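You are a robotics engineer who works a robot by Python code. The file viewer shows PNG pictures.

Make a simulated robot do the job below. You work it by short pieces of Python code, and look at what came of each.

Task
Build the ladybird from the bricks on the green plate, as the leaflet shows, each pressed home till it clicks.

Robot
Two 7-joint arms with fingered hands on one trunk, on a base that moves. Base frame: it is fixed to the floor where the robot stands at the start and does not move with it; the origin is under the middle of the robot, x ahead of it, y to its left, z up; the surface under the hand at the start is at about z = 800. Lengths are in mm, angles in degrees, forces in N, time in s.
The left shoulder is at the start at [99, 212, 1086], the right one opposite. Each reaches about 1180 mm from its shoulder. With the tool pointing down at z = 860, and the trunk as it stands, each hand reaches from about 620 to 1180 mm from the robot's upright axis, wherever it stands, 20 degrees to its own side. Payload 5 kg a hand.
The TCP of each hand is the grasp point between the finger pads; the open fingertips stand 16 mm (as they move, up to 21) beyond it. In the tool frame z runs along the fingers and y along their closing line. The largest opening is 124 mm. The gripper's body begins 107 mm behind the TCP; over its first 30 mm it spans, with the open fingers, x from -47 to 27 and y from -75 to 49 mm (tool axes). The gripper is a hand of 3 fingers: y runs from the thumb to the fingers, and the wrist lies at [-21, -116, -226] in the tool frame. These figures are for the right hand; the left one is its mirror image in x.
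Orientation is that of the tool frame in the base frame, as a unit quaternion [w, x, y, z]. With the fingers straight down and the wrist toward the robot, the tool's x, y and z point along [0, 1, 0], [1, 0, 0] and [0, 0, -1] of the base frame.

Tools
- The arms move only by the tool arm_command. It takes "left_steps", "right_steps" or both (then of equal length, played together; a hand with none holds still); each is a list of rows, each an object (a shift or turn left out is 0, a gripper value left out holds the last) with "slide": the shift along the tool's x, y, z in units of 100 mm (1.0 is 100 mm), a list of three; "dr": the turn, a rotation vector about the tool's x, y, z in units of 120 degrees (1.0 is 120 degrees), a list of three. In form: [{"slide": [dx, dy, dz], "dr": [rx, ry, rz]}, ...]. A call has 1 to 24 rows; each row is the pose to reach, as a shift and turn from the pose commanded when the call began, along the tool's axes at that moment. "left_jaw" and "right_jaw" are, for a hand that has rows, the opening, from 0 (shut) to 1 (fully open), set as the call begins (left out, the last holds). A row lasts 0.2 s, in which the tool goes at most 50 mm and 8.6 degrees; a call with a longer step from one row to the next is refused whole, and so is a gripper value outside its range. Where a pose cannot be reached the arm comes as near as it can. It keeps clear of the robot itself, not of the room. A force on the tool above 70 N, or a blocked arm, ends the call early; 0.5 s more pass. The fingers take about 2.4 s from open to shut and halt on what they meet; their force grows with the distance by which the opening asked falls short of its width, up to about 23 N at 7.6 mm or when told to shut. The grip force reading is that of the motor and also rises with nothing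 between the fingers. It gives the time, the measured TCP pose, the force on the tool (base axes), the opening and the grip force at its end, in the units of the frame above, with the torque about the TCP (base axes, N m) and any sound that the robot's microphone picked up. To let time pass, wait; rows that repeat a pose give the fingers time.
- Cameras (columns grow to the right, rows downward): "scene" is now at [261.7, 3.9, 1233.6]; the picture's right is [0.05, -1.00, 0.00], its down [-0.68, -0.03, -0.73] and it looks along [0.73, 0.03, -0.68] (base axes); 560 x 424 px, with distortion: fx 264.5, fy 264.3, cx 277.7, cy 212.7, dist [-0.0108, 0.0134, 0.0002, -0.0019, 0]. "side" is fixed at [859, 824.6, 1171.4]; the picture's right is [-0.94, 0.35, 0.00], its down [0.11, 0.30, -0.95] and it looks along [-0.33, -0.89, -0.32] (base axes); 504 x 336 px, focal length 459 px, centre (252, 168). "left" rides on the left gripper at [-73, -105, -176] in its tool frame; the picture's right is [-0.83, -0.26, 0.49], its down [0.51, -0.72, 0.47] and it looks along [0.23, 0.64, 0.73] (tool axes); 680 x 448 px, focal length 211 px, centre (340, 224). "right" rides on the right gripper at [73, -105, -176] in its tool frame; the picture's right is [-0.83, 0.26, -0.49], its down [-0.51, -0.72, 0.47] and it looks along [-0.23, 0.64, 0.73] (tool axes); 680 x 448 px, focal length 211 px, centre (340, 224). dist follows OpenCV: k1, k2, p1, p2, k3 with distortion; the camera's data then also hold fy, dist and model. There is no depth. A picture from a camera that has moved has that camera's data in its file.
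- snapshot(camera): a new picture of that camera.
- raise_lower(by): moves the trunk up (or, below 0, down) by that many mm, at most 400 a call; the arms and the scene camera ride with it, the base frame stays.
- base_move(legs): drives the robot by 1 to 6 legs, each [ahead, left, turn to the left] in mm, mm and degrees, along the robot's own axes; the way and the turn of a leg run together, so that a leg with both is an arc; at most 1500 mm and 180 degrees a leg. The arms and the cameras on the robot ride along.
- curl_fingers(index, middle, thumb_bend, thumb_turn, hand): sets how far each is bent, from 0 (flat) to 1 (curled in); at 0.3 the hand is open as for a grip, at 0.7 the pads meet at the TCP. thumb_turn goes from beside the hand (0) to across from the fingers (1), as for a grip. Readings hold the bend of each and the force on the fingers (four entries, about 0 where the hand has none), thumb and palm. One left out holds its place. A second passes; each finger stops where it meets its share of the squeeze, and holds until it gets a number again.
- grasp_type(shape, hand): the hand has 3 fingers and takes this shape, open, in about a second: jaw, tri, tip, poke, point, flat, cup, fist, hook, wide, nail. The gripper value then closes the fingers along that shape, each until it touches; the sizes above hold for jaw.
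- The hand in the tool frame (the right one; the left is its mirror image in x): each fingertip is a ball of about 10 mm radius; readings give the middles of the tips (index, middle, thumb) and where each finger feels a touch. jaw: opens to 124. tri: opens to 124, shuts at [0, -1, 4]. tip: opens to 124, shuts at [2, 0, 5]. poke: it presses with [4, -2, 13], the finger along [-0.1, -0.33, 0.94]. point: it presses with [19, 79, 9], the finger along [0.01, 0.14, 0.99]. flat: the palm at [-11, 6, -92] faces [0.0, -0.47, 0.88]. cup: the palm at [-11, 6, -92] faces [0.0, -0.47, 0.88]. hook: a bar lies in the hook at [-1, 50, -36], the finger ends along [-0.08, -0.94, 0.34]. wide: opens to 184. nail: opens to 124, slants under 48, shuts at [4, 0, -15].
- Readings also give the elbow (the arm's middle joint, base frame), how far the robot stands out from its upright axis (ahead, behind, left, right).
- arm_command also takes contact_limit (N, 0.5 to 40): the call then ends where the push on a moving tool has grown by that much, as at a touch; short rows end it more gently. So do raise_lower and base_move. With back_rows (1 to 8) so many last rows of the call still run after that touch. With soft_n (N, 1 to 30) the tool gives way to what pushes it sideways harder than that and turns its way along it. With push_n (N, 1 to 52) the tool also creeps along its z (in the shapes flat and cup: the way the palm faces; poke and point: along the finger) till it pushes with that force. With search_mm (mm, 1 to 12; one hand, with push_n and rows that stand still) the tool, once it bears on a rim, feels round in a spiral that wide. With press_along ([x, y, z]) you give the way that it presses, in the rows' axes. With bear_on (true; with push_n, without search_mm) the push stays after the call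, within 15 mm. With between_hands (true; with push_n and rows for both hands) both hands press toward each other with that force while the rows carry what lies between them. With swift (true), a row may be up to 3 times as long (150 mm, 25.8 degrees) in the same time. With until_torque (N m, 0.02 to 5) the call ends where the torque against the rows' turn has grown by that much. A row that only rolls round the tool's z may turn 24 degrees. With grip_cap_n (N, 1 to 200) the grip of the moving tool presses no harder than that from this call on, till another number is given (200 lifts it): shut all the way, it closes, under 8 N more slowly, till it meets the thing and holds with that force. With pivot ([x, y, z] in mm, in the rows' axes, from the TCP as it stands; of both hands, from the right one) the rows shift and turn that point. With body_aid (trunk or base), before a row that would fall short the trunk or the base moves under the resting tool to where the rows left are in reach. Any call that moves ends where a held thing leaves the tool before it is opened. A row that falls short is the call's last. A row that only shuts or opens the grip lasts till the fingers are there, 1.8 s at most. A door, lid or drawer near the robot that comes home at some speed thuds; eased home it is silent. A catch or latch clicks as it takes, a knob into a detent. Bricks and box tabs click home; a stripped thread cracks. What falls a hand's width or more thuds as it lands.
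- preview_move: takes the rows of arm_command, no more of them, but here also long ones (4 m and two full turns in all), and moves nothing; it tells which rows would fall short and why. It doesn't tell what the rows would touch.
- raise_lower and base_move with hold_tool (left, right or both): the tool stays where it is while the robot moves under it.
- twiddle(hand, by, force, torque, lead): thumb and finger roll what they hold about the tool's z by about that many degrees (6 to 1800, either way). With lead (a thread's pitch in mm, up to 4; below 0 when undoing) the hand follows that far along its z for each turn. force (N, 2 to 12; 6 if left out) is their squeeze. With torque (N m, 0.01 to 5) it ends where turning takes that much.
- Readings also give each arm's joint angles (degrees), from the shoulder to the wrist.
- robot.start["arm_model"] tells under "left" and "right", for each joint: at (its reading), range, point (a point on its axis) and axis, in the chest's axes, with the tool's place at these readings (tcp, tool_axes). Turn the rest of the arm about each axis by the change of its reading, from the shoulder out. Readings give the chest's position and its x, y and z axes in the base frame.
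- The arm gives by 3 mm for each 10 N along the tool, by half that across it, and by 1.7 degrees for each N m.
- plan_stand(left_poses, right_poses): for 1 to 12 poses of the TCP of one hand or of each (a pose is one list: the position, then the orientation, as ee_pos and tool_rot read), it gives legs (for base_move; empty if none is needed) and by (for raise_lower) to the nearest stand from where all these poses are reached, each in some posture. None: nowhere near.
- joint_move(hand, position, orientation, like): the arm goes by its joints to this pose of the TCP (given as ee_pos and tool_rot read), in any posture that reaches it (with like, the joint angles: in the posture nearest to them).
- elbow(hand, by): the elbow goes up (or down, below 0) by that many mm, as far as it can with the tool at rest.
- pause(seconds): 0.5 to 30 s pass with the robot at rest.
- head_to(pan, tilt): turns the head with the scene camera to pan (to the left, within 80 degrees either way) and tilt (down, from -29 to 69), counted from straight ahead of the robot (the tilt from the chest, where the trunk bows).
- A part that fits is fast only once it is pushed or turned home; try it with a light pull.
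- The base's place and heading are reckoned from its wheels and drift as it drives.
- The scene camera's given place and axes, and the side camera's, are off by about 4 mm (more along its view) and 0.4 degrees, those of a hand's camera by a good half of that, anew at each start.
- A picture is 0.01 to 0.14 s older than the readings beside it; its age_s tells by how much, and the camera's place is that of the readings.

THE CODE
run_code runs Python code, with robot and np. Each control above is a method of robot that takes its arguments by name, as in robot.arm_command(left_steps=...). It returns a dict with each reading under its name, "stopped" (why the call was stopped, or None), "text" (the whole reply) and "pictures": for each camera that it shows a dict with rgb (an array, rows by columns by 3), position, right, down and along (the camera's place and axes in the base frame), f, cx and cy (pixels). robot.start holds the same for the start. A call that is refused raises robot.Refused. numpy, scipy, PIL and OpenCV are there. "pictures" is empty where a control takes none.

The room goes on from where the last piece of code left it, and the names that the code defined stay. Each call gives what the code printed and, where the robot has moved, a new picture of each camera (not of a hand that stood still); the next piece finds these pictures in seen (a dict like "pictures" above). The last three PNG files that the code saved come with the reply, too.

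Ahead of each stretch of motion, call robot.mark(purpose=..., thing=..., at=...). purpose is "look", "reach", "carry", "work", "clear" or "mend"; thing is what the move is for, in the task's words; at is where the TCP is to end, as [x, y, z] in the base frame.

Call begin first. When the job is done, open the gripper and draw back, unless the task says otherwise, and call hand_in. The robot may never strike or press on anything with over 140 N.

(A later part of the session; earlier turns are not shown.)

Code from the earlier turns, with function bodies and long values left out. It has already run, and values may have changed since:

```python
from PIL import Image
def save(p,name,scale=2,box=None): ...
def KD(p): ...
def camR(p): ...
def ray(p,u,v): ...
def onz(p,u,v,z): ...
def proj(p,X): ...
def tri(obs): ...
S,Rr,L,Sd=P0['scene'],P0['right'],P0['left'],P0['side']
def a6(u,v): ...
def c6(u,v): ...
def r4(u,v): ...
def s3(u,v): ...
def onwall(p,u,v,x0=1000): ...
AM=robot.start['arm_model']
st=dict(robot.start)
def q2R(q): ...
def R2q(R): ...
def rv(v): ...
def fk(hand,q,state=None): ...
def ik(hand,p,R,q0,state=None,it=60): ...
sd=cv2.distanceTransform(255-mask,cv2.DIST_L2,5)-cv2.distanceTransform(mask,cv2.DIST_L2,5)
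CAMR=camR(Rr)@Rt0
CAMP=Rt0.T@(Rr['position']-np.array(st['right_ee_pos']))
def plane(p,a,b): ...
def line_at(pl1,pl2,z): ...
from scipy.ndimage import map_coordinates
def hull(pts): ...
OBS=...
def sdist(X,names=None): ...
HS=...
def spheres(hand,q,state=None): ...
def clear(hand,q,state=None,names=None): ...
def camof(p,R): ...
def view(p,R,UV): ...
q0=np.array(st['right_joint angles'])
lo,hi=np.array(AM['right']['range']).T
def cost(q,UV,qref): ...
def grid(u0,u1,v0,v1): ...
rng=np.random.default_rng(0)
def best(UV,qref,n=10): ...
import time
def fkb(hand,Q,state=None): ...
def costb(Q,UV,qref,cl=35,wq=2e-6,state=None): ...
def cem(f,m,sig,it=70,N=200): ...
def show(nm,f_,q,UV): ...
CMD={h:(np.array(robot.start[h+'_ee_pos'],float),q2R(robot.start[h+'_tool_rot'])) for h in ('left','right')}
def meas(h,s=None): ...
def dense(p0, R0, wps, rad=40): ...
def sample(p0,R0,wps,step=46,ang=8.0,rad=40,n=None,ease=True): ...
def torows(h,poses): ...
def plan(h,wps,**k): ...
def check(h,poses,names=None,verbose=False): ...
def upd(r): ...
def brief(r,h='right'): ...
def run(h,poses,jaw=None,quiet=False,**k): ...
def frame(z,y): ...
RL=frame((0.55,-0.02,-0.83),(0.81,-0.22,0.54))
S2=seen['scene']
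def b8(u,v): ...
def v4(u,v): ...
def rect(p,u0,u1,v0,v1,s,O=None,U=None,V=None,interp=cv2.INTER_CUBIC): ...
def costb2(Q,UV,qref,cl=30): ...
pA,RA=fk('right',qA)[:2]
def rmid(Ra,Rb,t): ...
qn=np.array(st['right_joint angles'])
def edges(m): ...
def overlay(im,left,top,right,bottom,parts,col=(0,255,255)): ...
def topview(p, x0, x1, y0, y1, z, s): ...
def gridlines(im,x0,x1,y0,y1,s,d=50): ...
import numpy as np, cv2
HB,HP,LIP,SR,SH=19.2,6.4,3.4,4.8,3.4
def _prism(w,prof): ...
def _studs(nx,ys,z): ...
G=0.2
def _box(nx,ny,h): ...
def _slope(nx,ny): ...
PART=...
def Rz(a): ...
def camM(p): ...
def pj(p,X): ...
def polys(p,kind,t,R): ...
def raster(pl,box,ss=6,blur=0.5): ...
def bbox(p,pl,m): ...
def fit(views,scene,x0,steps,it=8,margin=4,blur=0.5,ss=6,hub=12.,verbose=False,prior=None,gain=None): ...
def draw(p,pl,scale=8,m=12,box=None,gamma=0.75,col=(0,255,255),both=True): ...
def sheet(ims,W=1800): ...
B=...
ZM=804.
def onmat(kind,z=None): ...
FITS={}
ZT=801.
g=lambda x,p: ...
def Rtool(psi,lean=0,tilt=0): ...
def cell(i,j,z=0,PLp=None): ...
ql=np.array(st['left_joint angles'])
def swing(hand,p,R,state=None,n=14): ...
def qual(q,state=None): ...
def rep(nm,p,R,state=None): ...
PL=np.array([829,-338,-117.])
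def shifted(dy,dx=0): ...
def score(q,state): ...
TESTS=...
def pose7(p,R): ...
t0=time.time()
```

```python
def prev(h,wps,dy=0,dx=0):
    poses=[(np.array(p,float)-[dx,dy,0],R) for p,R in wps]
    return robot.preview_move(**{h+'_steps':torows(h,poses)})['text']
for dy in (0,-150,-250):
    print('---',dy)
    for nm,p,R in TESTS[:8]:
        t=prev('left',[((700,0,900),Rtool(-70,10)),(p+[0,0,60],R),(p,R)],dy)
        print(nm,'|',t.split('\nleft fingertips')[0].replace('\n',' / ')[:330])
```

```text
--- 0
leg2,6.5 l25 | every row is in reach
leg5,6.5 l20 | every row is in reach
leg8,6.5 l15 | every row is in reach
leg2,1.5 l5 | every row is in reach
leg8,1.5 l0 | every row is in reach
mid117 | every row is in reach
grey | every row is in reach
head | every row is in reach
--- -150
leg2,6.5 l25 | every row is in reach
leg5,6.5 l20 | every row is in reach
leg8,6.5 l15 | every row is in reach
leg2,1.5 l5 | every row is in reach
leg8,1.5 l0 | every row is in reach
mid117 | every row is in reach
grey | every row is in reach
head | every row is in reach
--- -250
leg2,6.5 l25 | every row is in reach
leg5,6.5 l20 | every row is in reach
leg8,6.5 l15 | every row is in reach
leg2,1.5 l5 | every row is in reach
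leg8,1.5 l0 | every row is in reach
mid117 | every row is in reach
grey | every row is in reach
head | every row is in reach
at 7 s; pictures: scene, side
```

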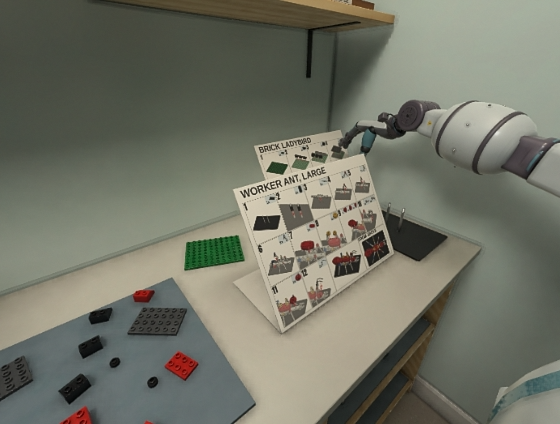

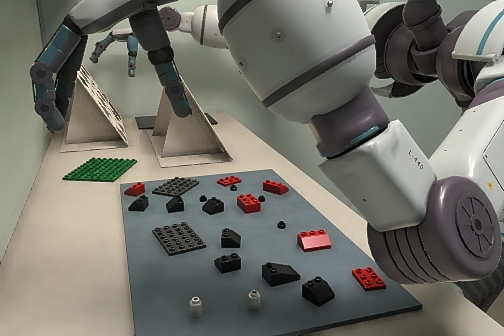

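```python
for dy in (0,-150,-220):
    print('---',dy)
    for nm,p,R in TESTS[8:]:
        t=prev('left',[((760,-100,900),Rtool(-80,10)),(p+[0,0,60],R),(p,R)],dy)
        if not t.startswith('every'): print(nm,'|',t.split('\nleft fingertips')[0].replace('\n',' / ')[:450])
```

```text
--- 0
side1 -60 l10 | left hand would fall short: row 2, 3 (row 2: joint 4 at its end (1 is at the shoulder); short by 7.0 mm and 0.0 degrees; the last pose is in reach with the trunk moved by 50.0 mm; with body_aid the robot looks for a place from which the rows are in reach)
side2 -3 l15 | left hand would fall short: row 2, 3 (row 2: joint 4 at its end (1 is at the shoulder); short by 75.0 mm and 15.0 degrees; the last pose is in reach with the trunk moved by 150.0 mm; with body_aid the robot looks for a place from which the rows are in reach)
--- -150
side1 -60 l10 | left hand would fall short: row 2, 3 (row 2: joint 4 at its end (1 is at the shoulder); short by 42.0 mm and 3.0 degrees; the last pose is in reach with the trunk moved by 150.0 mm; with body_aid the robot looks for a place from which the rows are in reach)
side2 -3 l15 | left hand would fall short: row 2, 3 (row 2: joint 4 at its end (1 is at the shoulder); short by 55.0 mm and 11.0 degrees; the last pose is in reach with the trunk moved by 100.0 mm; with body_aid the robot looks for a place from which the rows are in reach)
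--- -220
side1 -60 l10 | left hand would fall short: row 2, 3 (row 2: joint 4 at its end (1 is at the shoulder); short by 38.0 mm and 3.0 degrees; the last pose is in reach with the trunk moved by 100.0 mm; with body_aid the robot looks for a place from which the rows are in reach)
at 7 s; pictures: scene, side
```

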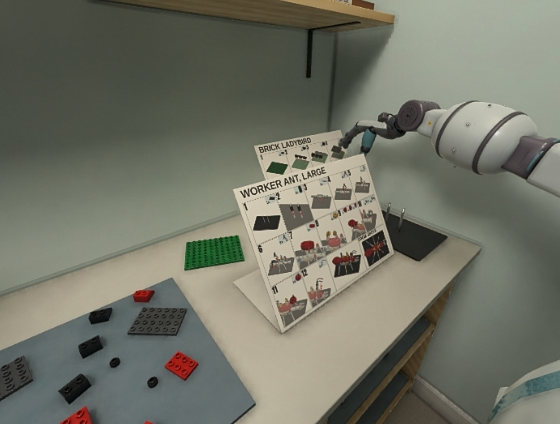

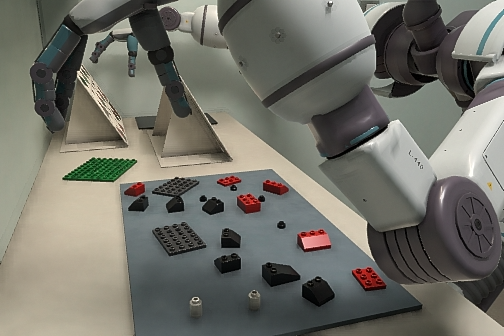

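```python
DY=-200; sS=shifted(DY)
LV=[]
for nm,p,R in TESTS[:8]:
    hs=HS.copy(); hs[:,0]*=-1
    for dz in (0,60): LV+= [np.r_[p+[0,0,dz]+R@h[:3],h[3]] for h in hs]+[np.r_[p+[0,0,dz]+R@np.array([21,-116,-226]),65]]
LV=np.array(LV)
Xp=np.array([cell(i,j,z) for i in (0,10) for j in (0,8) for z in (0,)]+[cell(5,4,60)])
def costp(Q,cl=50,sweep=False):
    p,R,pts=fkb('right',Q,sS)
    C=p[:,None]+np.einsum('nij,kj->nki',R,HS[:,:3])
    A=np.stack([pts[:,5],pts[:,6],pts[:,3],pts[:,4],0.6*pts[:,4]+0.4*pts[:,5],0.3*pts[:,4]+0.7*pts[:,5],0.5*(pts[:,2]+pts[:,3]),0.25*pts[:,2]+0.75*pts[:,3]],1)
    C=np.concatenate([C,A],1); r_=np.r_[HS[:,3],[65,50,75,60,88,70,70,65]]
    pen=0
    for E in OBS.values():
        for s_ in ((0,100,200) if sweep else (0,)): pen=pen+(np.maximum(0,cl-(((C+[0,s_,0])@E[:,:3].T+E[:,3]).max(-1)-r_))**2).sum(1)
    d=np.linalg.norm(C[:,:,None]-LV[:,:3],axis=-1)-r_[:,None]-LV[:,3]; pen=pen+(np.maximum(0,90-d.min(-1))**2).sum(1)
    X=Xp; Rc=CAMR@R.transpose(0,2,1); o=p+R@CAMP
    def pr(X):
        c=np.einsum('nij,nkj->nki',Rc,X[None]-o[:,None]); z=np.maximum(c[...,2:],5); return c[...,:2]/z*211.1+[340,224]
    a=pr(X); J=np.stack([pr(X+e)-a for e in np.eye(3)],-1); s=np.linalg.svd(J,compute_uv=False)
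    ac=np.clip(a,[0,0],[679,447]); m=map_coordinates(sd,[ac[...,1],ac[...,0]],order=1)-np.linalg.norm(a-ac,axis=-1)
    tt=(665-X[None,:,0])/np.minimum(o[:,None,0]-X[None,:,0],-1); Y=X[None]+tt[...,None]*(o[:,None]-X[None])
    occ=np.where((tt<1)&(Y[...,1]<-295),np.maximum(0,1070-Y[...,2]),0)
    lim=(np.maximum(0,lo+8-Q)**2+np.maximum(0,Q-hi+8)**2).sum(1)
    return -np.log(s[...,1]+1e-3).mean(1)+0.002*pen+0.0005*(np.maximum(0,8-m)**2).sum(1)+0.0005*(occ**2).sum(1)+6e-6*((Q-qn)**2).sum(1)+0.1*lim
PK={}
for sw in (True,False):
    o=[]
    for s_ in (10,20,30):
        qi,e=ik('right',np.array([790,-600,1130]),rv([0,0,0.4])@RL,q0,sS); o.append(cem(lambda Q:costp(Q,sweep=sw),qi,s_))
    o.sort(key=lambda t:t[0]); PK[sw]=o
    for f_,q in o:
        p,R,pts,ax=fk('right',q,sS); print(sw,round(f_,2),q.round(0),'tcp',p.round(0),'cam',(p+R@CAMP).round(0),'z',R[:,2],'y',R[:,1],'elb',pts[3].round(0),pj(camof(p,R),Xp[-1]),clear('right',q,sS))
```

```text
True 0.26 [ 113.   63.  -54.  115. -131.   62. -146.] tcp [ 829. -487. 1103.] cam [ 634. -440. 1184.] z [ 0.54 -0.04 -0.84] y [0.82 0.27 0.51] elb [ 342. -824. 1053.] [120.02 303.48] {'ant': (50, 14), 'lb': (61, 1), 'wall': (71, 1), 'table': (185, 12), 'shelf': (77, 10), 'bracket': (176, 15), 'swall': (60, 12), 'posts': (93, 12)}
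True 0.26 [ 113.   63.  -54.  115. -131.   62. -146.] tcp [ 829. -487. 1103.] cam [ 634. -440. 1184.] z [ 0.54 -0.04 -0.84] y [0.82 0.27 0.51] elb [ 342. -824. 1053.] [120.01 303.48] {'ant': (50, 14), 'lb': (61, 1), 'wall': (71, 1), 'table': (185, 12), 'shelf': (77, 10), 'bracket': (176, 15), 'swall': (60, 12), 'posts': (93, 12)}
True 0.53 [ 111.   63.  -50.  114.  -33.   87. -119.] tcp [ 488. -356. 1154.] cam [ 601. -460. 1307.] z [-0.86  0.48 -0.19] y [ 0.48  0.62 -0.62] elb [ 341. -824. 1047.] [566.2   52.72] {'ant': (51, 14), 'lb': (267, 10), 'wall': (287, 10), 'table': (179, 12), 'shelf': (63, 10), 'bracket': (166, 15), 'swall': (60, 12), 'posts': (94, 12)}
False 0.26 [ 113.   63.  -54.  115. -131.   62. -146.] tcp [ 829. -487. 1103.] cam [ 634. -440. 1184.] z [ 0.54 -0.04 -0.84] y [0.82 0.27 0.51] elb [ 342. -824. 1053.] [120.05 303.51] {'ant': (50, 14), 'lb': (61, 1), 'wall': (71, 1), 'table': (185, 12), 'shelf': (78, 10), 'bracket': (176, 15), 'swall': (60, 12), 'posts': (93, 12)}
False 0.26 [ 113.   63.  -54.  116. -131.   62. -146.] tcp [ 829. -487. 1103.] cam [ 634. -440. 1184.] z [ 0.54 -0.04 -0.84] y [0.82 0.27 0.51] elb [ 341. -824. 1053.] [120.07 303.55] {'ant': (50, 14), 'lb': (61, 1), 'wall': (71, 1), 'table': (185, 12), 'shelf': (78, 10), 'bracket': (176, 15), 'swall': (60, 12), 'posts': (94, 12)}
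False 0.43 [ 25. 139.  17. 123. -34.  74. -77.] tcp [ 502. -417. 1050.] cam [ 622. -435. 1230.] z [-0.37  0.65 -0.66] y [ 0.11 -0.68 -0.72] elb [ 205. -717. 1443.] [78.99 48.09] {'ant': (49, 3), 'lb': (282, 3), 'wall': (317, 9), 'table': (180, 0), 'shelf': (108, 9), 'bracket': (229, 15), 'swall': (157, 12), 'posts': (276, 8)}
at 7 s; pictures: none, as the robot has not moved
```

```python
RP=frame((0.54,-0.04,-0.84),(0.82,0.27,0.51))
ps=plan('right',[((778,-820,1068),rmid(RL,RA,0.55),50),((795,-680,1118),RL,100),((818,-305,1115),RP)])
c=check('right',ps); print(len(ps),c)
assert min(v[0] for v in c[0].values())>30
robot.mark(purpose='clear',thing='leaflet',at=[818,-305,1115])
r=run('right',ps)
robot.mark(purpose='reach',thing='black slope brick',at=[778,-49,820])
r=upd(robot.grasp_type(shape='tip',hand='left')); print(r['text'])
```

```text
15 ({'ant': (36, 6), 'lb': (41, 0), 'wall': (91, 1), 'table': (150, 12), 'shelf': (66, 10), 'bracket': (92, 3), 'swall': (64, 10), 'posts': (96, 2)}, array([ 104.,   61.,  -40.,  116., -131.,   67., -152.]), np.float64(0.0))
t 10.0 right p [ 818.7 -304.6 1113.8] err [ 0.7  0.4 -1.2] rot err [-0.33 -0.05  0.02] F [0.3, -0.6, 0.1] M [0.0, -0.01, 0.02] w 123.7 g 0.1 
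   q [106.3, 62.0, -43.6, 116.0, -130.3, 65.9, -150.6] elb [341.3, -624.2, 1026.2] stopped None ["right joints allow a turn about the tool's z of: [70.0, -10.0]"]
t: 10.9
left_ee_pos: [817.7, 272.9, 1065.1]
left_tool_rot: [0.0, 0.707, 0.707, 0.0]
left_contact_force: [0.1, -0.7, 0.1]
left_moment: [0.04, 0.04, 0.0]
left_grip_width: 116.5
left_grasp_force: 0.0
left_shape: tip
left_bend: [0.31, 0.9, 0.3, 0.97]
left_finger forces: [0.0, 0.1, 0.0, 0.0, 0.1, 0.1]
left_fingertips: [[0.1, 71.1, 3.4], [13.1, -3.6, -51.5], [-0.2, -71.9, 1.2]]
left_joint angles: [99.7, 29.9, -18.6, 101.0, 38.7, -115.1, 23.9]
left_elbow: [487.2, 440.5, 932.2]
right_ee_pos: [818.3, -305.4, 1114.0]
right_tool_rot: [0.238, 0.584, 0.761, 0.152]
right_contact_force: [-0.1, 0.5, 0.4]
right_moment: [0.03, -0.02, 0.01]
right_grip_width: 123.7
right_grasp_force: 0.1
right_shape: jaw
right_bend: [0.3, 0.3, 0.3, 0.97]
right_finger forces: [0.0, 0.0, 0.0, 0.0, 0.0, 0.0]
right_fingertips: [[8.9, 71.4, 3.5], [-15.6, 72.5, 4.7], [0.4, -72.5, 2.0]]
right_joint angles: [106.2, 62.1, -43.6, 115.9, -130.2, 65.8, -150.6]
right_elbow: [341.3, -624.2, 1026.2]
trunk travel left (down, up): [-275.0, 288.0]
robot x, y, heading: [1.0, 2.5, -0.1]
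stands out: [899.0, 297.0, 531.0, 718.0]
chest position: [83.0, 0.7, 1098.4]
chest axes: [[0.8076, 0.0, -0.5898], [0.0, 1.0, 0.0], [0.5898, 0.0, 0.8076]]
head pan, tilt: [-42.1, 28.0]
at 11 s; pictures: scene, right, left, side
```

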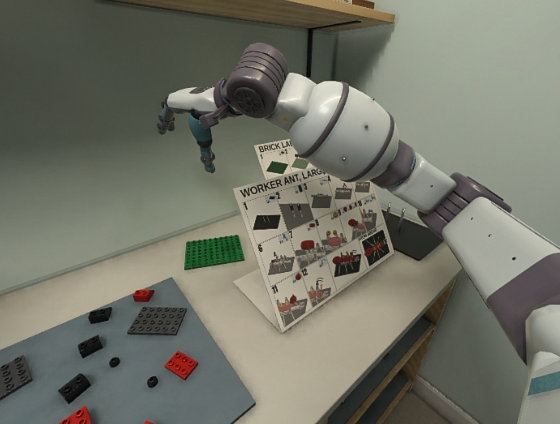

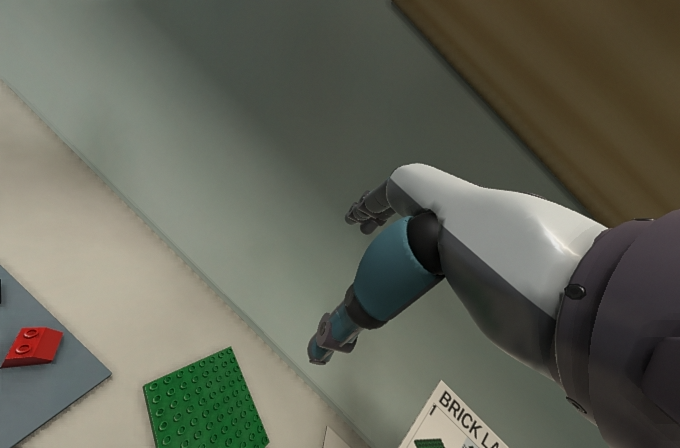

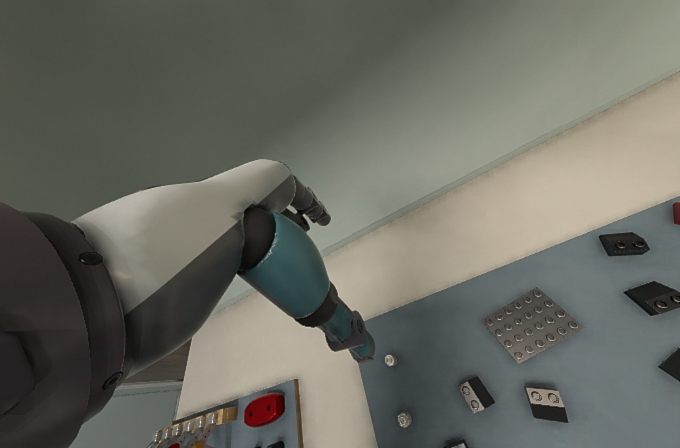

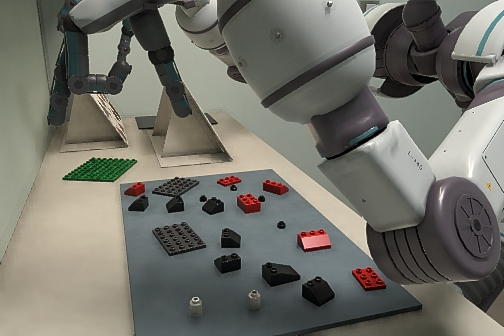

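```python
R3=seen['right']; Sd3=seen['side']
for dy in (-60,-120,-165): print(clear('right',st['right_joint angles'],shifted(dy)))
robot.mark(purpose='reach',thing='black slope brick',at=[818,108,1065])
r=upd(robot.base_move(legs=[[0,-165,0]])); print(r['text'])
r=upd(robot.head_to(pan=8,tilt=42))
for h in CMD: CMD[h]=meas(h)
print(CMD)
```

```text
{'ant': (60, 14), 'lb': (144, 7), 'wall': (87, 1), 'table': (159, 12), 'shelf': (67, 10), 'bracket': (225, 14), 'swall': (201, 12), 'posts': (96, 12)}
{'ant': (57, 14), 'lb': (110, 4), 'wall': (85, 1), 'table': (159, 12), 'shelf': (67, 10), 'bracket': (225, 14), 'swall': (141, 12), 'posts': (96, 12)}
{'ant': (55, 14), 'lb': (72, 1), 'wall': (82, 1), 'table': (159, 12), 'shelf': (67, 10), 'bracket': (197, 15), 'swall': (96, 12), 'posts': (96, 12)}
t: 13.5
left_ee_pos: [817.9, 104.1, 1066.6]
left_tool_rot: [0.0, 0.708, 0.706, 0.0]
left_contact_force: [-0.3, -0.6, 0.3]
left_moment: [-0.02, 0.01, -0.01]
left_grip_width: 116.5
left_grasp_force: 0.0
left_shape: tip
left_bend: [0.31, 0.93, 0.3, 0.97]
left_finger forces: [0.0, 0.1, 0.1, 0.0, 0.0, 0.0]
left_fingertips: [[0.1, 71.1, 3.4], [12.1, -4.3, -58.3], [-0.2, -71.9, 1.2]]
left_joint angles: [99.7, 29.9, -18.6, 101.0, 38.7, -115.1, 23.9]
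left_elbow: [491.4, 271.4, 928.9]
right_ee_pos: [815.5, -475.3, 1114.3]
right_tool_rot: [0.237, 0.586, 0.759, 0.154]
right_contact_force: [0.3, -0.4, 0.4]
right_moment: [-0.01, -0.01, 0.01]
right_grip_width: 123.7
right_grasp_force: 0.0
right_shape: jaw
right_bend: [0.3, 0.3, 0.3, 0.97]
right_finger forces: [0.0, 0.1, 0.0, 0.0, 0.1, 0.1]
right_fingertips: [[8.9, 71.4, 3.5], [-15.6, 72.5, 4.7], [0.4, -72.5, 2.0]]
right_joint angles: [106.2, 62.1, -43.5, 115.9, -130.2, 65.8, -150.5]
right_elbow: [331.7, -788.4, 1027.9]
trunk travel left (down, up): [-275.0, 288.0]
robot x, y, heading: [0.6, -167.0, 0.2]
stands out: [899.0, 297.0, 531.0, 718.0]
chest position: [82.6, -166.6, 1098.4]
chest axes: [[0.8076, -0.0033, -0.5898], [0.0043, 1.0, 0.0003], [0.5898, -0.0028, 0.8076]]
head pan, tilt: [-42.1, 28.0]
{'left': (array([ 817.9,  104.5, 1066.5]), array([[ 0.,  1.,  0.],
       [ 1., -0.,  0.],
       [ 0.,  0., -1.]])), 'right': (array([ 815.6, -474.9, 1114.3]), array([[-0.2 ,  0.82,  0.54],
       [ 0.96,  0.27, -0.04],
       [-0.18,  0.51, -0.84]]))}
at 15 s; pictures: scene, right, left, side
```

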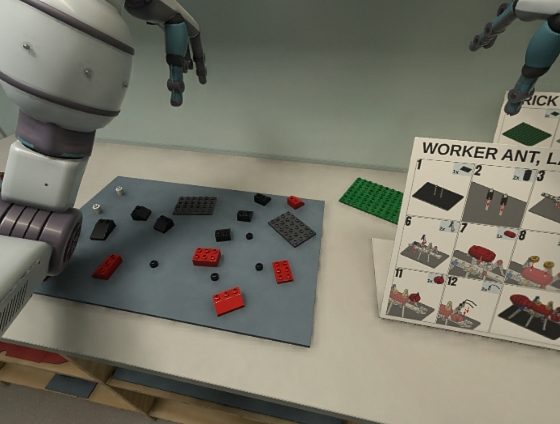

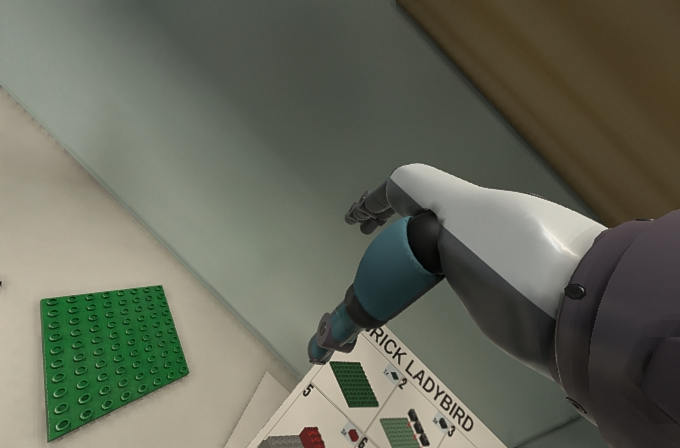

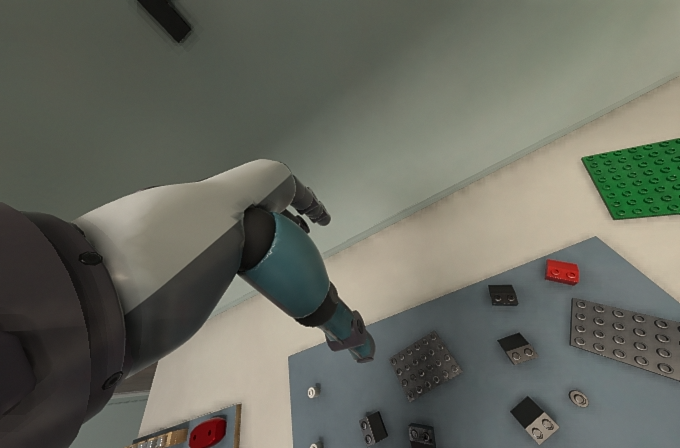

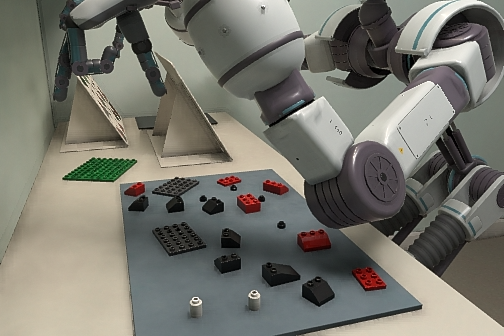

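```python
R4,L4,S4=seen['right'],seen['left'],seen['scene']
g4=lambda x,p: polys(p,'green',x[:3],Rz(x[3]))
ims=[]
for nm,p in (('R4',R4),('L4',L4),('R3',R3)):
    x,e,s_=fit([(p,None)],g,[829,-340,-117],[1,1,.6],blur=2,hub=40,margin=8)
    x,e,s_=fit([(p,None)],g,x,[.4,.4,.3]); x4,e4,s4=fit([(p,None)],g4,[x[0],x[1],ZT,x[2]],[.4,.4,.4,.3],it=12); print(nm,x,e,x4,e4,s4)
    if nm!='R3': ims.append(draw(p,g4(x4,p),5,5))
Image.fromarray(sheet(ims)).save('f1.png')
save(gridlines(topview(R4,700,1060,-560,0,801,2.5),700,1060,-560,0,2.5),'m1.png',1)
print('bracket',onwall(L4,188,38))
for k in ('A','B','C','tail','grey1','grey2','spot1','D','E'):
    kind,x_,y_,a_=B[k]; n=2 if kind=='spot' else 3
    x,e,s_=fit([(L4,None)],onmat(kind),[x_,y_,a_][:n],[.8,.8,2][:n],blur=1.5,hub=40); x,e,s_=fit([(L4,None)],onmat(kind),x,[.5,.5,1.2][:n]); FITS[k,'L4']=x; print(k,x,FITS.get((k,'L')),B[k])
```

```text
R4 [ 831.15 -348.85 -117.44] 5.977898308243882 [ 831.56 -348.6   800.02 -117.45] 5.95840421537231 [0.03 0.02 0.06 0.01]
L4 [ 833.05 -345.01 -117.28] 5.656012731275014 [ 833.27 -345.52  800.34 -117.26] 5.650789031804981 [0.05 0.1  0.13 0.02]
R3 [ 829.93 -346.74 -117.51] 5.420152737616427 [ 831.34 -346.88  798.54 -117.34] 5.293244864785784 [0.06 0.02 0.08 0.02]
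bracket [1005.03  106.96 1249.38]
A [ 779.8   -49.13 -115.35] [ 779.36  -48.41 -115.89] ['leg', 778.3, -48.7, -115.8]
B [711.41 -18.1  -91.36] [711.2  -17.96 -91.39] ['leg', 710.8, -18.3, -91.3]
C [642.1   16.25 -73.66] None ['leg', 642.0, 15.8, -73.6]
tail [ 777.22 -135.49 -134.83] None ['tail', 774.9, -133.7, -134.0]
grey1 [733.62 111.01 -78.64] [732.01 117.59 -82.61] ['grey', 731.4, 116.4, -82.6]
grey2 [ 685.33 -132.99   46.31] None ['grey', 684.1, -131.7, 46.3]
spot1 [643.89 -41.82] None ['spot', 644.5, -43.1, 0]
D [651.41 162.35  69.16] [650.47 162.03  69.36] ['leg', 650.3, 161.0, 69.2]
E [ 680.13  232.2  -175.84] [ 679.02  231.79 -174.7 ] ['leg', 679.3, 231.2, -174.6]
at 15 s; pictures: f1.png, m1.png
```

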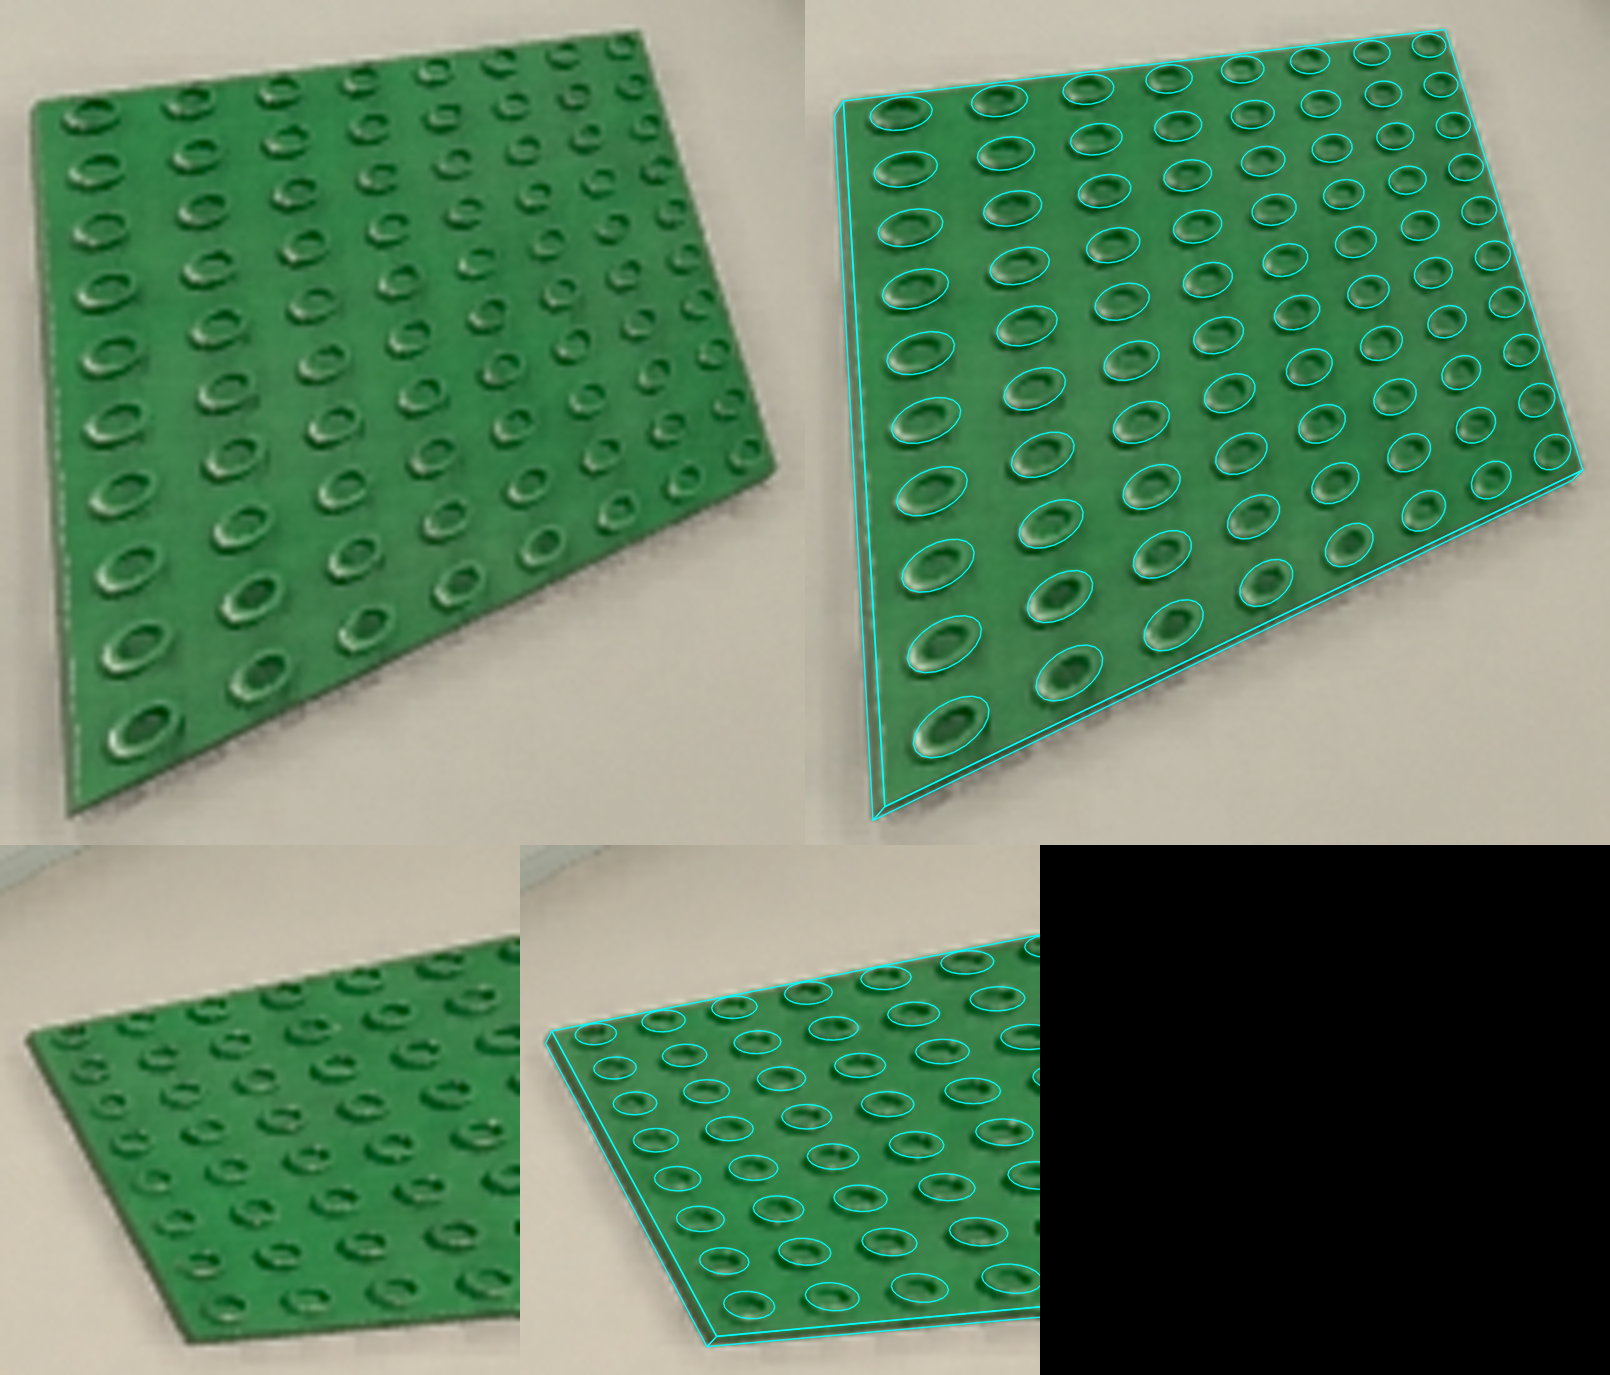

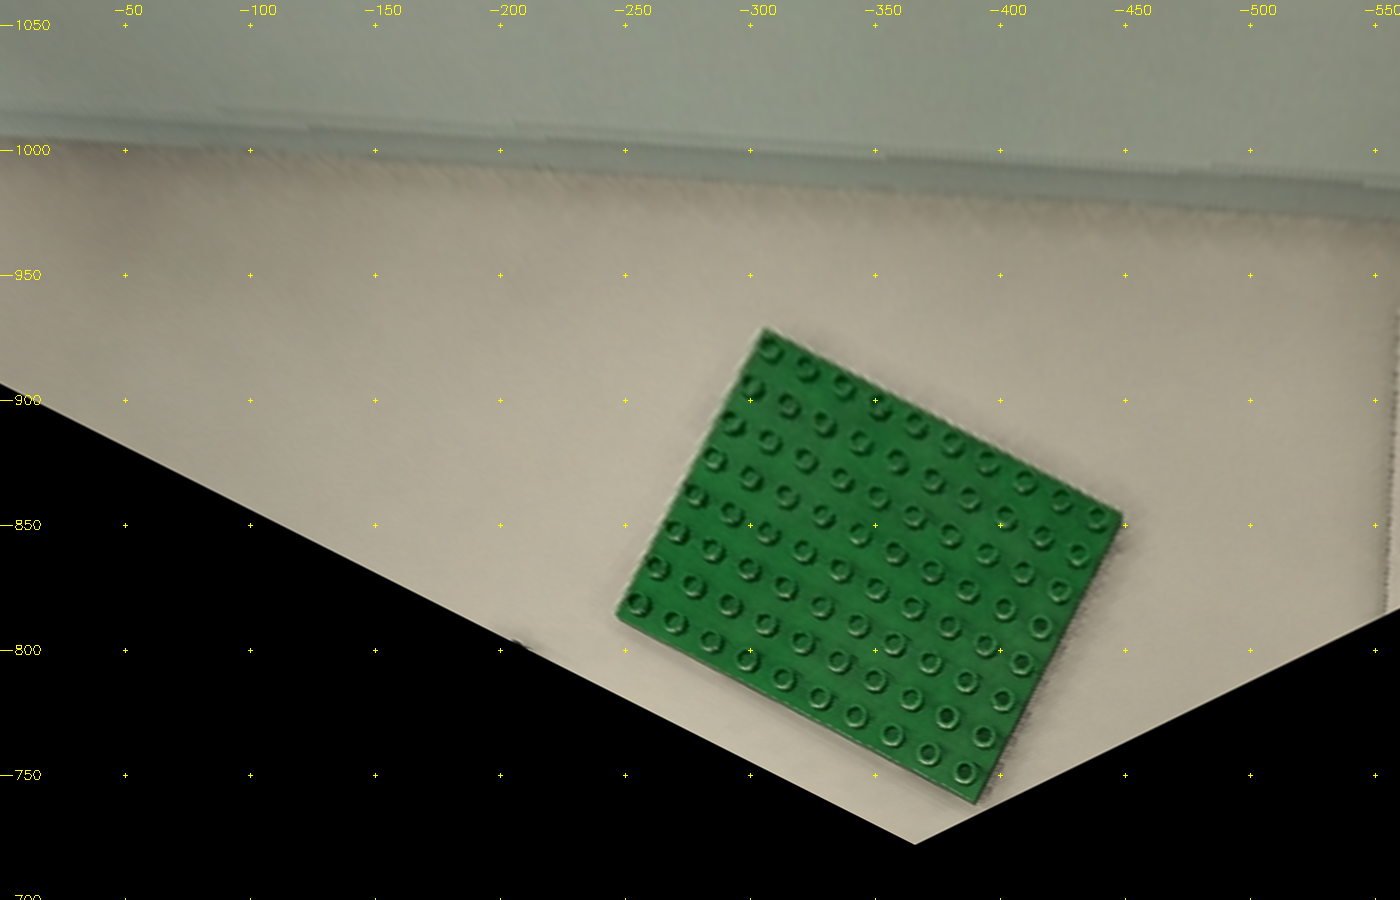

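```python
ZT=800.3; PL=np.array([833,-345,-117.3])
OBS['wall']=np.array([[-1,0.054,0,1004.]])
OBS['shelf']=hull([(x,y,z) for x in (735,1100) for y in (350,-1150) for z in (1380,1700)])
OBS['bracket2']=hull([(x,y,z) for (x,z) in ((1020,1380),(985,1380),(1020,1240),(985,1240)) for y in (90,125)])
OBS['mat']=hull([(x,y,z) for x in (440,820) for y in (-200,410) for z in (700,828)])
for k in ('A','B','C','tail','grey2','D'): B[k][1:]=[float(v) for v in FITS[k,'L4']]
HSJ=HS.copy()
HS=np.array([(0,28,4,11),(0,45,-25,15),(-12,35,-45,22),(0,-28,3,11),(0,-42,-30,17),(-3,35,-75,28),(0,-40,-75,25),(-5,0,-105,42),(-10,-25,-140,50),(73,-105,-186,35)],float)
def ikel(hand,p,R,zel,q0,state=None):
    q,e=ik(hand,p,R,q0,state); lo_,hi_=np.array(AM[hand]['range']).T
    for it in range(60):
        pc,Rc_,pts,ax=fk(hand,q,state); dz=zel-pts[3][2]
        if abs(dz)<3: break
        J=np.vstack([np.cross(ax,pc-pts).T,300*ax.T]); n=np.linalg.svd(J)[2][-1]
        gz=np.cross(ax[:3],pts[3]-pts[:3])[:,2]@n[:3]
        q=np.clip(q+np.clip(np.degrees(dz/gz),-6,6)*n,lo_,hi_); q,e=ik(hand,p,R,q,state)
    return q,e
def bpose(k): return np.array([B[k][1],B[k][2],ZM]),Rz(B[k][3])
ql=np.array(st['left_joint angles'])
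tA,RA_=bpose('A'); RT=Rtool(B['A'][3],12); pH=tA+[-5,15,105]
for zel in (1000,1060,1120):
    q,e=ikel('left',pH,RT,zel,ql); print(zel,q.round(0),round(e,1),fk('left',q)[2][3].round(0))
    q2,e=ik('left',tA+[0,0,16],RT,q); print('   pick',q2.round(0),fk('left',q2)[2][3].round(0))
    q3,e=ik('left',cell(8,7,16),Rtool(-117.3,12),q2); print('   place',q3.round(0),fk('left',q3)[2][3].round(0),clear('left',q3,None,['ant','wall','lb']))
qH,e=ikel('left',pH,RT,1090,ql)
for t in np.linspace(0,1,9):
    q=ql+(qH-ql)*t; c=clear('left',q); print(fk('left',q)[0].round(0),sorted(c.items(),key=lambda t:t[1])[:3])
```

```text
1000 [110.  42. -60.  90. 109. -86. -72.] 0.1 [ 467.  341. 1000.]
   pick [104.  41. -62.  89. 105. -81. -76.] [462. 333. 961.]
   place [113.   0. -69.  53.  98. -75. -74.] [569.  13. 994.] {'ant': (60, 14), 'lb': (79, 2), 'wall': (40, 10)}
1060 [120.  45. -75.  90. 118. -78. -76.] 0.0 [ 463.  358. 1058.]
   pick [115.  44. -78.  89. 114. -73. -79.] [ 465.  349. 1020.]
   place [119.   2. -81.  53. 110. -69. -76.] [ 576.   24. 1032.] {'ant': (65, 14), 'lb': (79, 2), 'wall': (40, 10)}
1120 [132.  46. -92.  90. 127. -71. -81.] 0.0 [ 458.  362. 1119.]
   pick [126.  44. -94.  89. 124. -65. -84.] [ 469.  352. 1081.]
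   place [125.   2. -94.  53. 124. -64. -79.] [ 579.   26. 1075.] {'ant': (66, 14), 'lb': (79, 2), 'wall': (40, 10)}
[ 818.  103. 1066.] [('shelf', (24, 10)), ('mat', (37, 12)), ('table', (62, 12))]
[ 817.   63. 1055.] [('shelf', (28, 10)), ('mat', (60, 12)), ('table', (85, 12))]
[ 813.   31. 1038.] [('shelf', (39, 10)), ('mat', (82, 12)), ('table', (107, 12))]
[ 807.    6. 1017.] [('shelf', (55, 10)), ('mat', (104, 12)), ('table', (129, 12))]
[799. -13. 994.] [('shelf', (76, 10)), ('mat', (124, 12)), ('table', (149, 12))]
[790. -26. 969.] [('shelf', (100, 10)), ('mat', (120, 0)), ('table', (145, 0))]
[782. -33. 946.] [('mat', (99, 0)), ('table', (124, 0)), ('shelf', (126, 10))]
[776. -36. 926.] [('mat', (80, 0)), ('table', (105, 0)), ('bracket2', (128, 10))]
[775. -34. 909.] [('mat', (66, 0)), ('table', (91, 0)), ('bracket2', (119, 10))]
at 15 s; pictures: none, as the robot has not moved
```

```python
robot.mark(purpose='reach',thing='black slope brick (leg 1)',at=[float(x) for x in tA+[0,0,12]])
r=upd(robot.joint_move(hand='left',position=[float(x) for x in pH],orientation=R2q(RT),like=[float(x) for x in qH]))
CMD['left']=(pH,RT); brief(r,'left'); print(r['text'])
```

```text
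t 18.3 left p [775.2 -34.4 908.7] err [ 0.4  -0.27 -0.3 ] rot err [-0.1   0.13  0.  ] F [-0.2, 0.4, -0.3] M [0.03, -0.01, 0.03] w 116.5 g 0.0 
   q [125.9, 45.7, -84.4, 89.6, 122.4, -74.0, -78.3] elb [458.4, 364.0, 1089.0] stopped None []
t: 18.3
left_ee_pos: [775.2, -34.4, 908.7]
left_tool_rot: [0.024, 0.97, -0.218, 0.101]
left_contact_force: [-0.2, 0.4, -0.3]
left_moment: [0.03, -0.01, 0.03]
left_grip_width: 116.5
left_grasp_force: 0.0
left_shape: tip
left_bend: [0.31, 0.93, 0.3, 0.97]
left_finger forces: [0.1, 0.1, 0.0, 0.0, 0.0, 0.0]
left_fingertips: [[0.1, 71.1, 3.4], [12.1, -4.3, -58.3], [-0.2, -71.9, 1.2]]
left_joint angles: [125.9, 45.7, -84.4, 89.6, 122.4, -74.0, -78.3]
left_elbow: [458.4, 364.0, 1089.0]
right_ee_pos: [815.6, -475.0, 1113.9]
right_tool_rot: [0.237, 0.586, 0.759, 0.154]
right_contact_force: [-0.4, -1.1, 0.3]
right_moment: [0.0, 0.0, 0.02]
right_grip_width: 123.7
right_grasp_force: 0.0
right_shape: jaw
right_bend: [0.3, 0.3, 0.3, 0.97]
right_finger forces: [0.0, 0.0, 0.0, 0.0, 0.1, 0.0]
right_fingertips: [[8.9, 71.4, 3.5], [-15.6, 72.5, 4.7], [0.4, -72.5, 2.0]]
right_joint angles: [105.9, 62.2, -43.6, 116.0, -130.3, 65.5, -150.4]
right_elbow: [334.7, -788.1, 1030.8]
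trunk travel left (down, up): [-275.0, 288.0]
robot x, y, heading: [0.6, -167.1, 0.2]
stands out: [896.0, 297.0, 614.0, 718.0]
chest position: [82.0, -165.8, 1100.1]
chest axes: [[0.8087, -0.0033, -0.5883], [0.0042, 1.0, 0.0001], [0.5883, -0.0025, 0.8087]]
head pan, tilt: [8.0, 41.9]
at 18 s; pictures: scene, left, side
```

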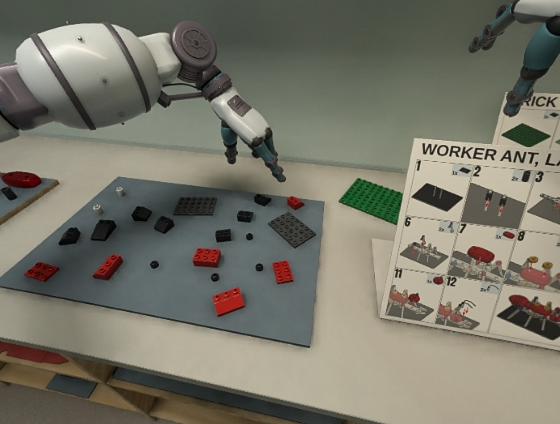

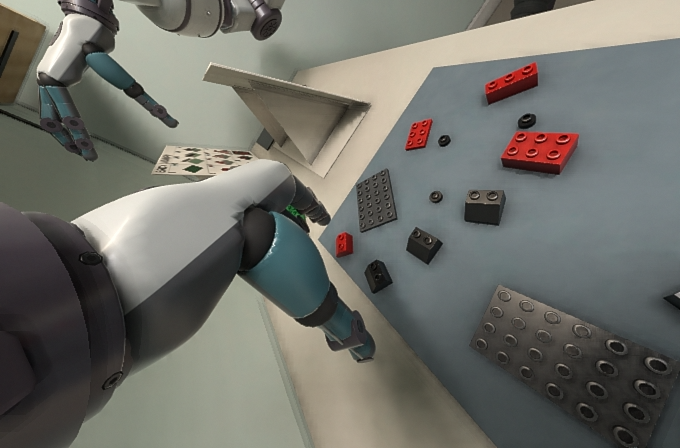

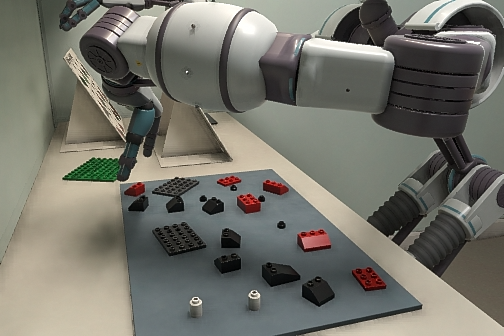

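```python
L5=seen['left']
def setdims(hb,hp,lip,sr,sh,g_=0.2,rr=7.8):
    global HB,HP,LIP,SR,SH,G
    HB,HP,LIP,SR,SH,G=hb,hp,lip,sr,sh,g_
    PART.update(leg=_slope(2,2),tail=_slope(2,2),side=_slope(3,2),head=_slope(2,3),brick=_box(3,2,HB),top=_box(3,2,HP),grey=_box(6,4,HP),green=_box(10,8,HP),
      eye=dict(faces=[],cyl=[(0,0,0,rr,HB),(0,0,HB,SR,SH)],h=HB,size=(16,16)),spot=dict(faces=[],cyl=[(0,0,0,rr,HP),(0,0,HP,SR,SH)],h=HP,size=(16,16)))
def fitb(k,p,z=None,mask=None,x0=None):
    kind=B[k][0]; n=2 if kind in('eye','spot') else 3; x0=B[k][1:1+n] if x0 is None else x0
    x,e,s_=fit([(p,mask)],onmat(kind,z),x0,[.8,.8,2][:n],blur=1.8,hub=40,margin=6); x,e,s_=fit([(p,mask)],onmat(kind,z),x,[.35,.35,1.][:n]); return x,e
ims=[]
for k in ('A','B','C','tail','brick','side1','top1','grey1','grey2','spot1','spot2','spot3'):
    x,e=fitb(k,L5); FITS[k,'L5']=x; print(k,x,round(e,1),B[k]); 
    if k not in('grey1','grey2'): ims.append(draw(L5,onmat(B[k][0])(x,L5),7,4,gamma=0.6))
Image.fromarray(sheet(ims)).save('f1.png')
def fd(kind):
    def f(x,p):
        setdims(x[3],6.4,x[4],4.8,x[5]); return polys(p,kind,np.array([x[0],x[1],ZM]),Rz(x[2]))
    return f
for k in ('brick','side1','C','B','A'):
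    print(k,*fit([(L5,None)],fd(B[k][0]),np.r_[FITS[k,'L5'],19.2,3.4,3.4],[.3,.3,.8,.4,.5,.4],it=15,prior=[9,9,9,9,5,5]))
setdims(19.2,6.4,3.4,4.8,3.4)
```

```text
A [ 777.81  -54.66 -115.51] 5.5 ['leg', 779.7959969635009, -49.13108018523429, -115.35138568149857]
B [709.37 -23.93 -91.61] 4.8 ['leg', 711.405834227379, -18.1045991741857, -91.36486327290108]
C [639.48  10.43 -73.32] 5.6 ['leg', 642.10327932972, 16.250304208703916, -73.66298926578988]
tail [ 775.51 -141.64 -134.42] 6.1 ['tail', 777.2200165545657, -135.48724745220343, -134.830790948006]
brick [568.68  23.67 -87.38] 7.3 ['brick', 571.4, 28.9, -87.4]
side1 [478.02 -47.37 120.58] 6.4 ['side', 483.0, -40.1, 120.5]
top1 [ 559.62 -134.38   20.11] 6.3 ['top', 563.0, -125.9, 20.3]
grey1 [732.36 110.62 -80.39] 6.9 ['grey', 731.4, 116.4, -82.6]
grey2 [ 683.15 -139.45   46.53] 6.1 ['grey', 685.3335742710865, -132.98764600294916, 46.31092827375694]
spot1 [644.25 -48.48] 5.3 ['spot', 644.5, -43.1, 0]
spot2 [563.84 -86.68] 5.6 ['spot', 567.2, -79.1, 0]
spot3 [528.73  -5.22] 6.4 ['spot', 533.2, -0.5, 0]
brick [569.18  23.93 -87.37  20.15   3.4    3.52] 7.295780652009321 [0.06 0.04 0.09 0.11 5.   0.14]
side1 [478.02 -47.39 120.62  19.29   3.4    3.1 ] 6.349073798726796 [0.06 0.05 0.16 0.08 5.   0.14]
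C [639.66  10.69 -73.02  19.76   8.54   3.65] 5.381895283656728 [0.04 0.04 0.14 0.13 0.36 0.29]
B [709.3  -23.86 -91.54  19.01   6.46   3.63] 4.7300401832562375 [0.04 0.05 0.15 0.14 0.24 0.67]
A [ 777.66  -54.56 -115.33   19.17    6.87    2.81] 4.985333969097223 [0.06 0.09 0.27 0.21 0.26 1.25]
at 18 s; pictures: f1.png
```

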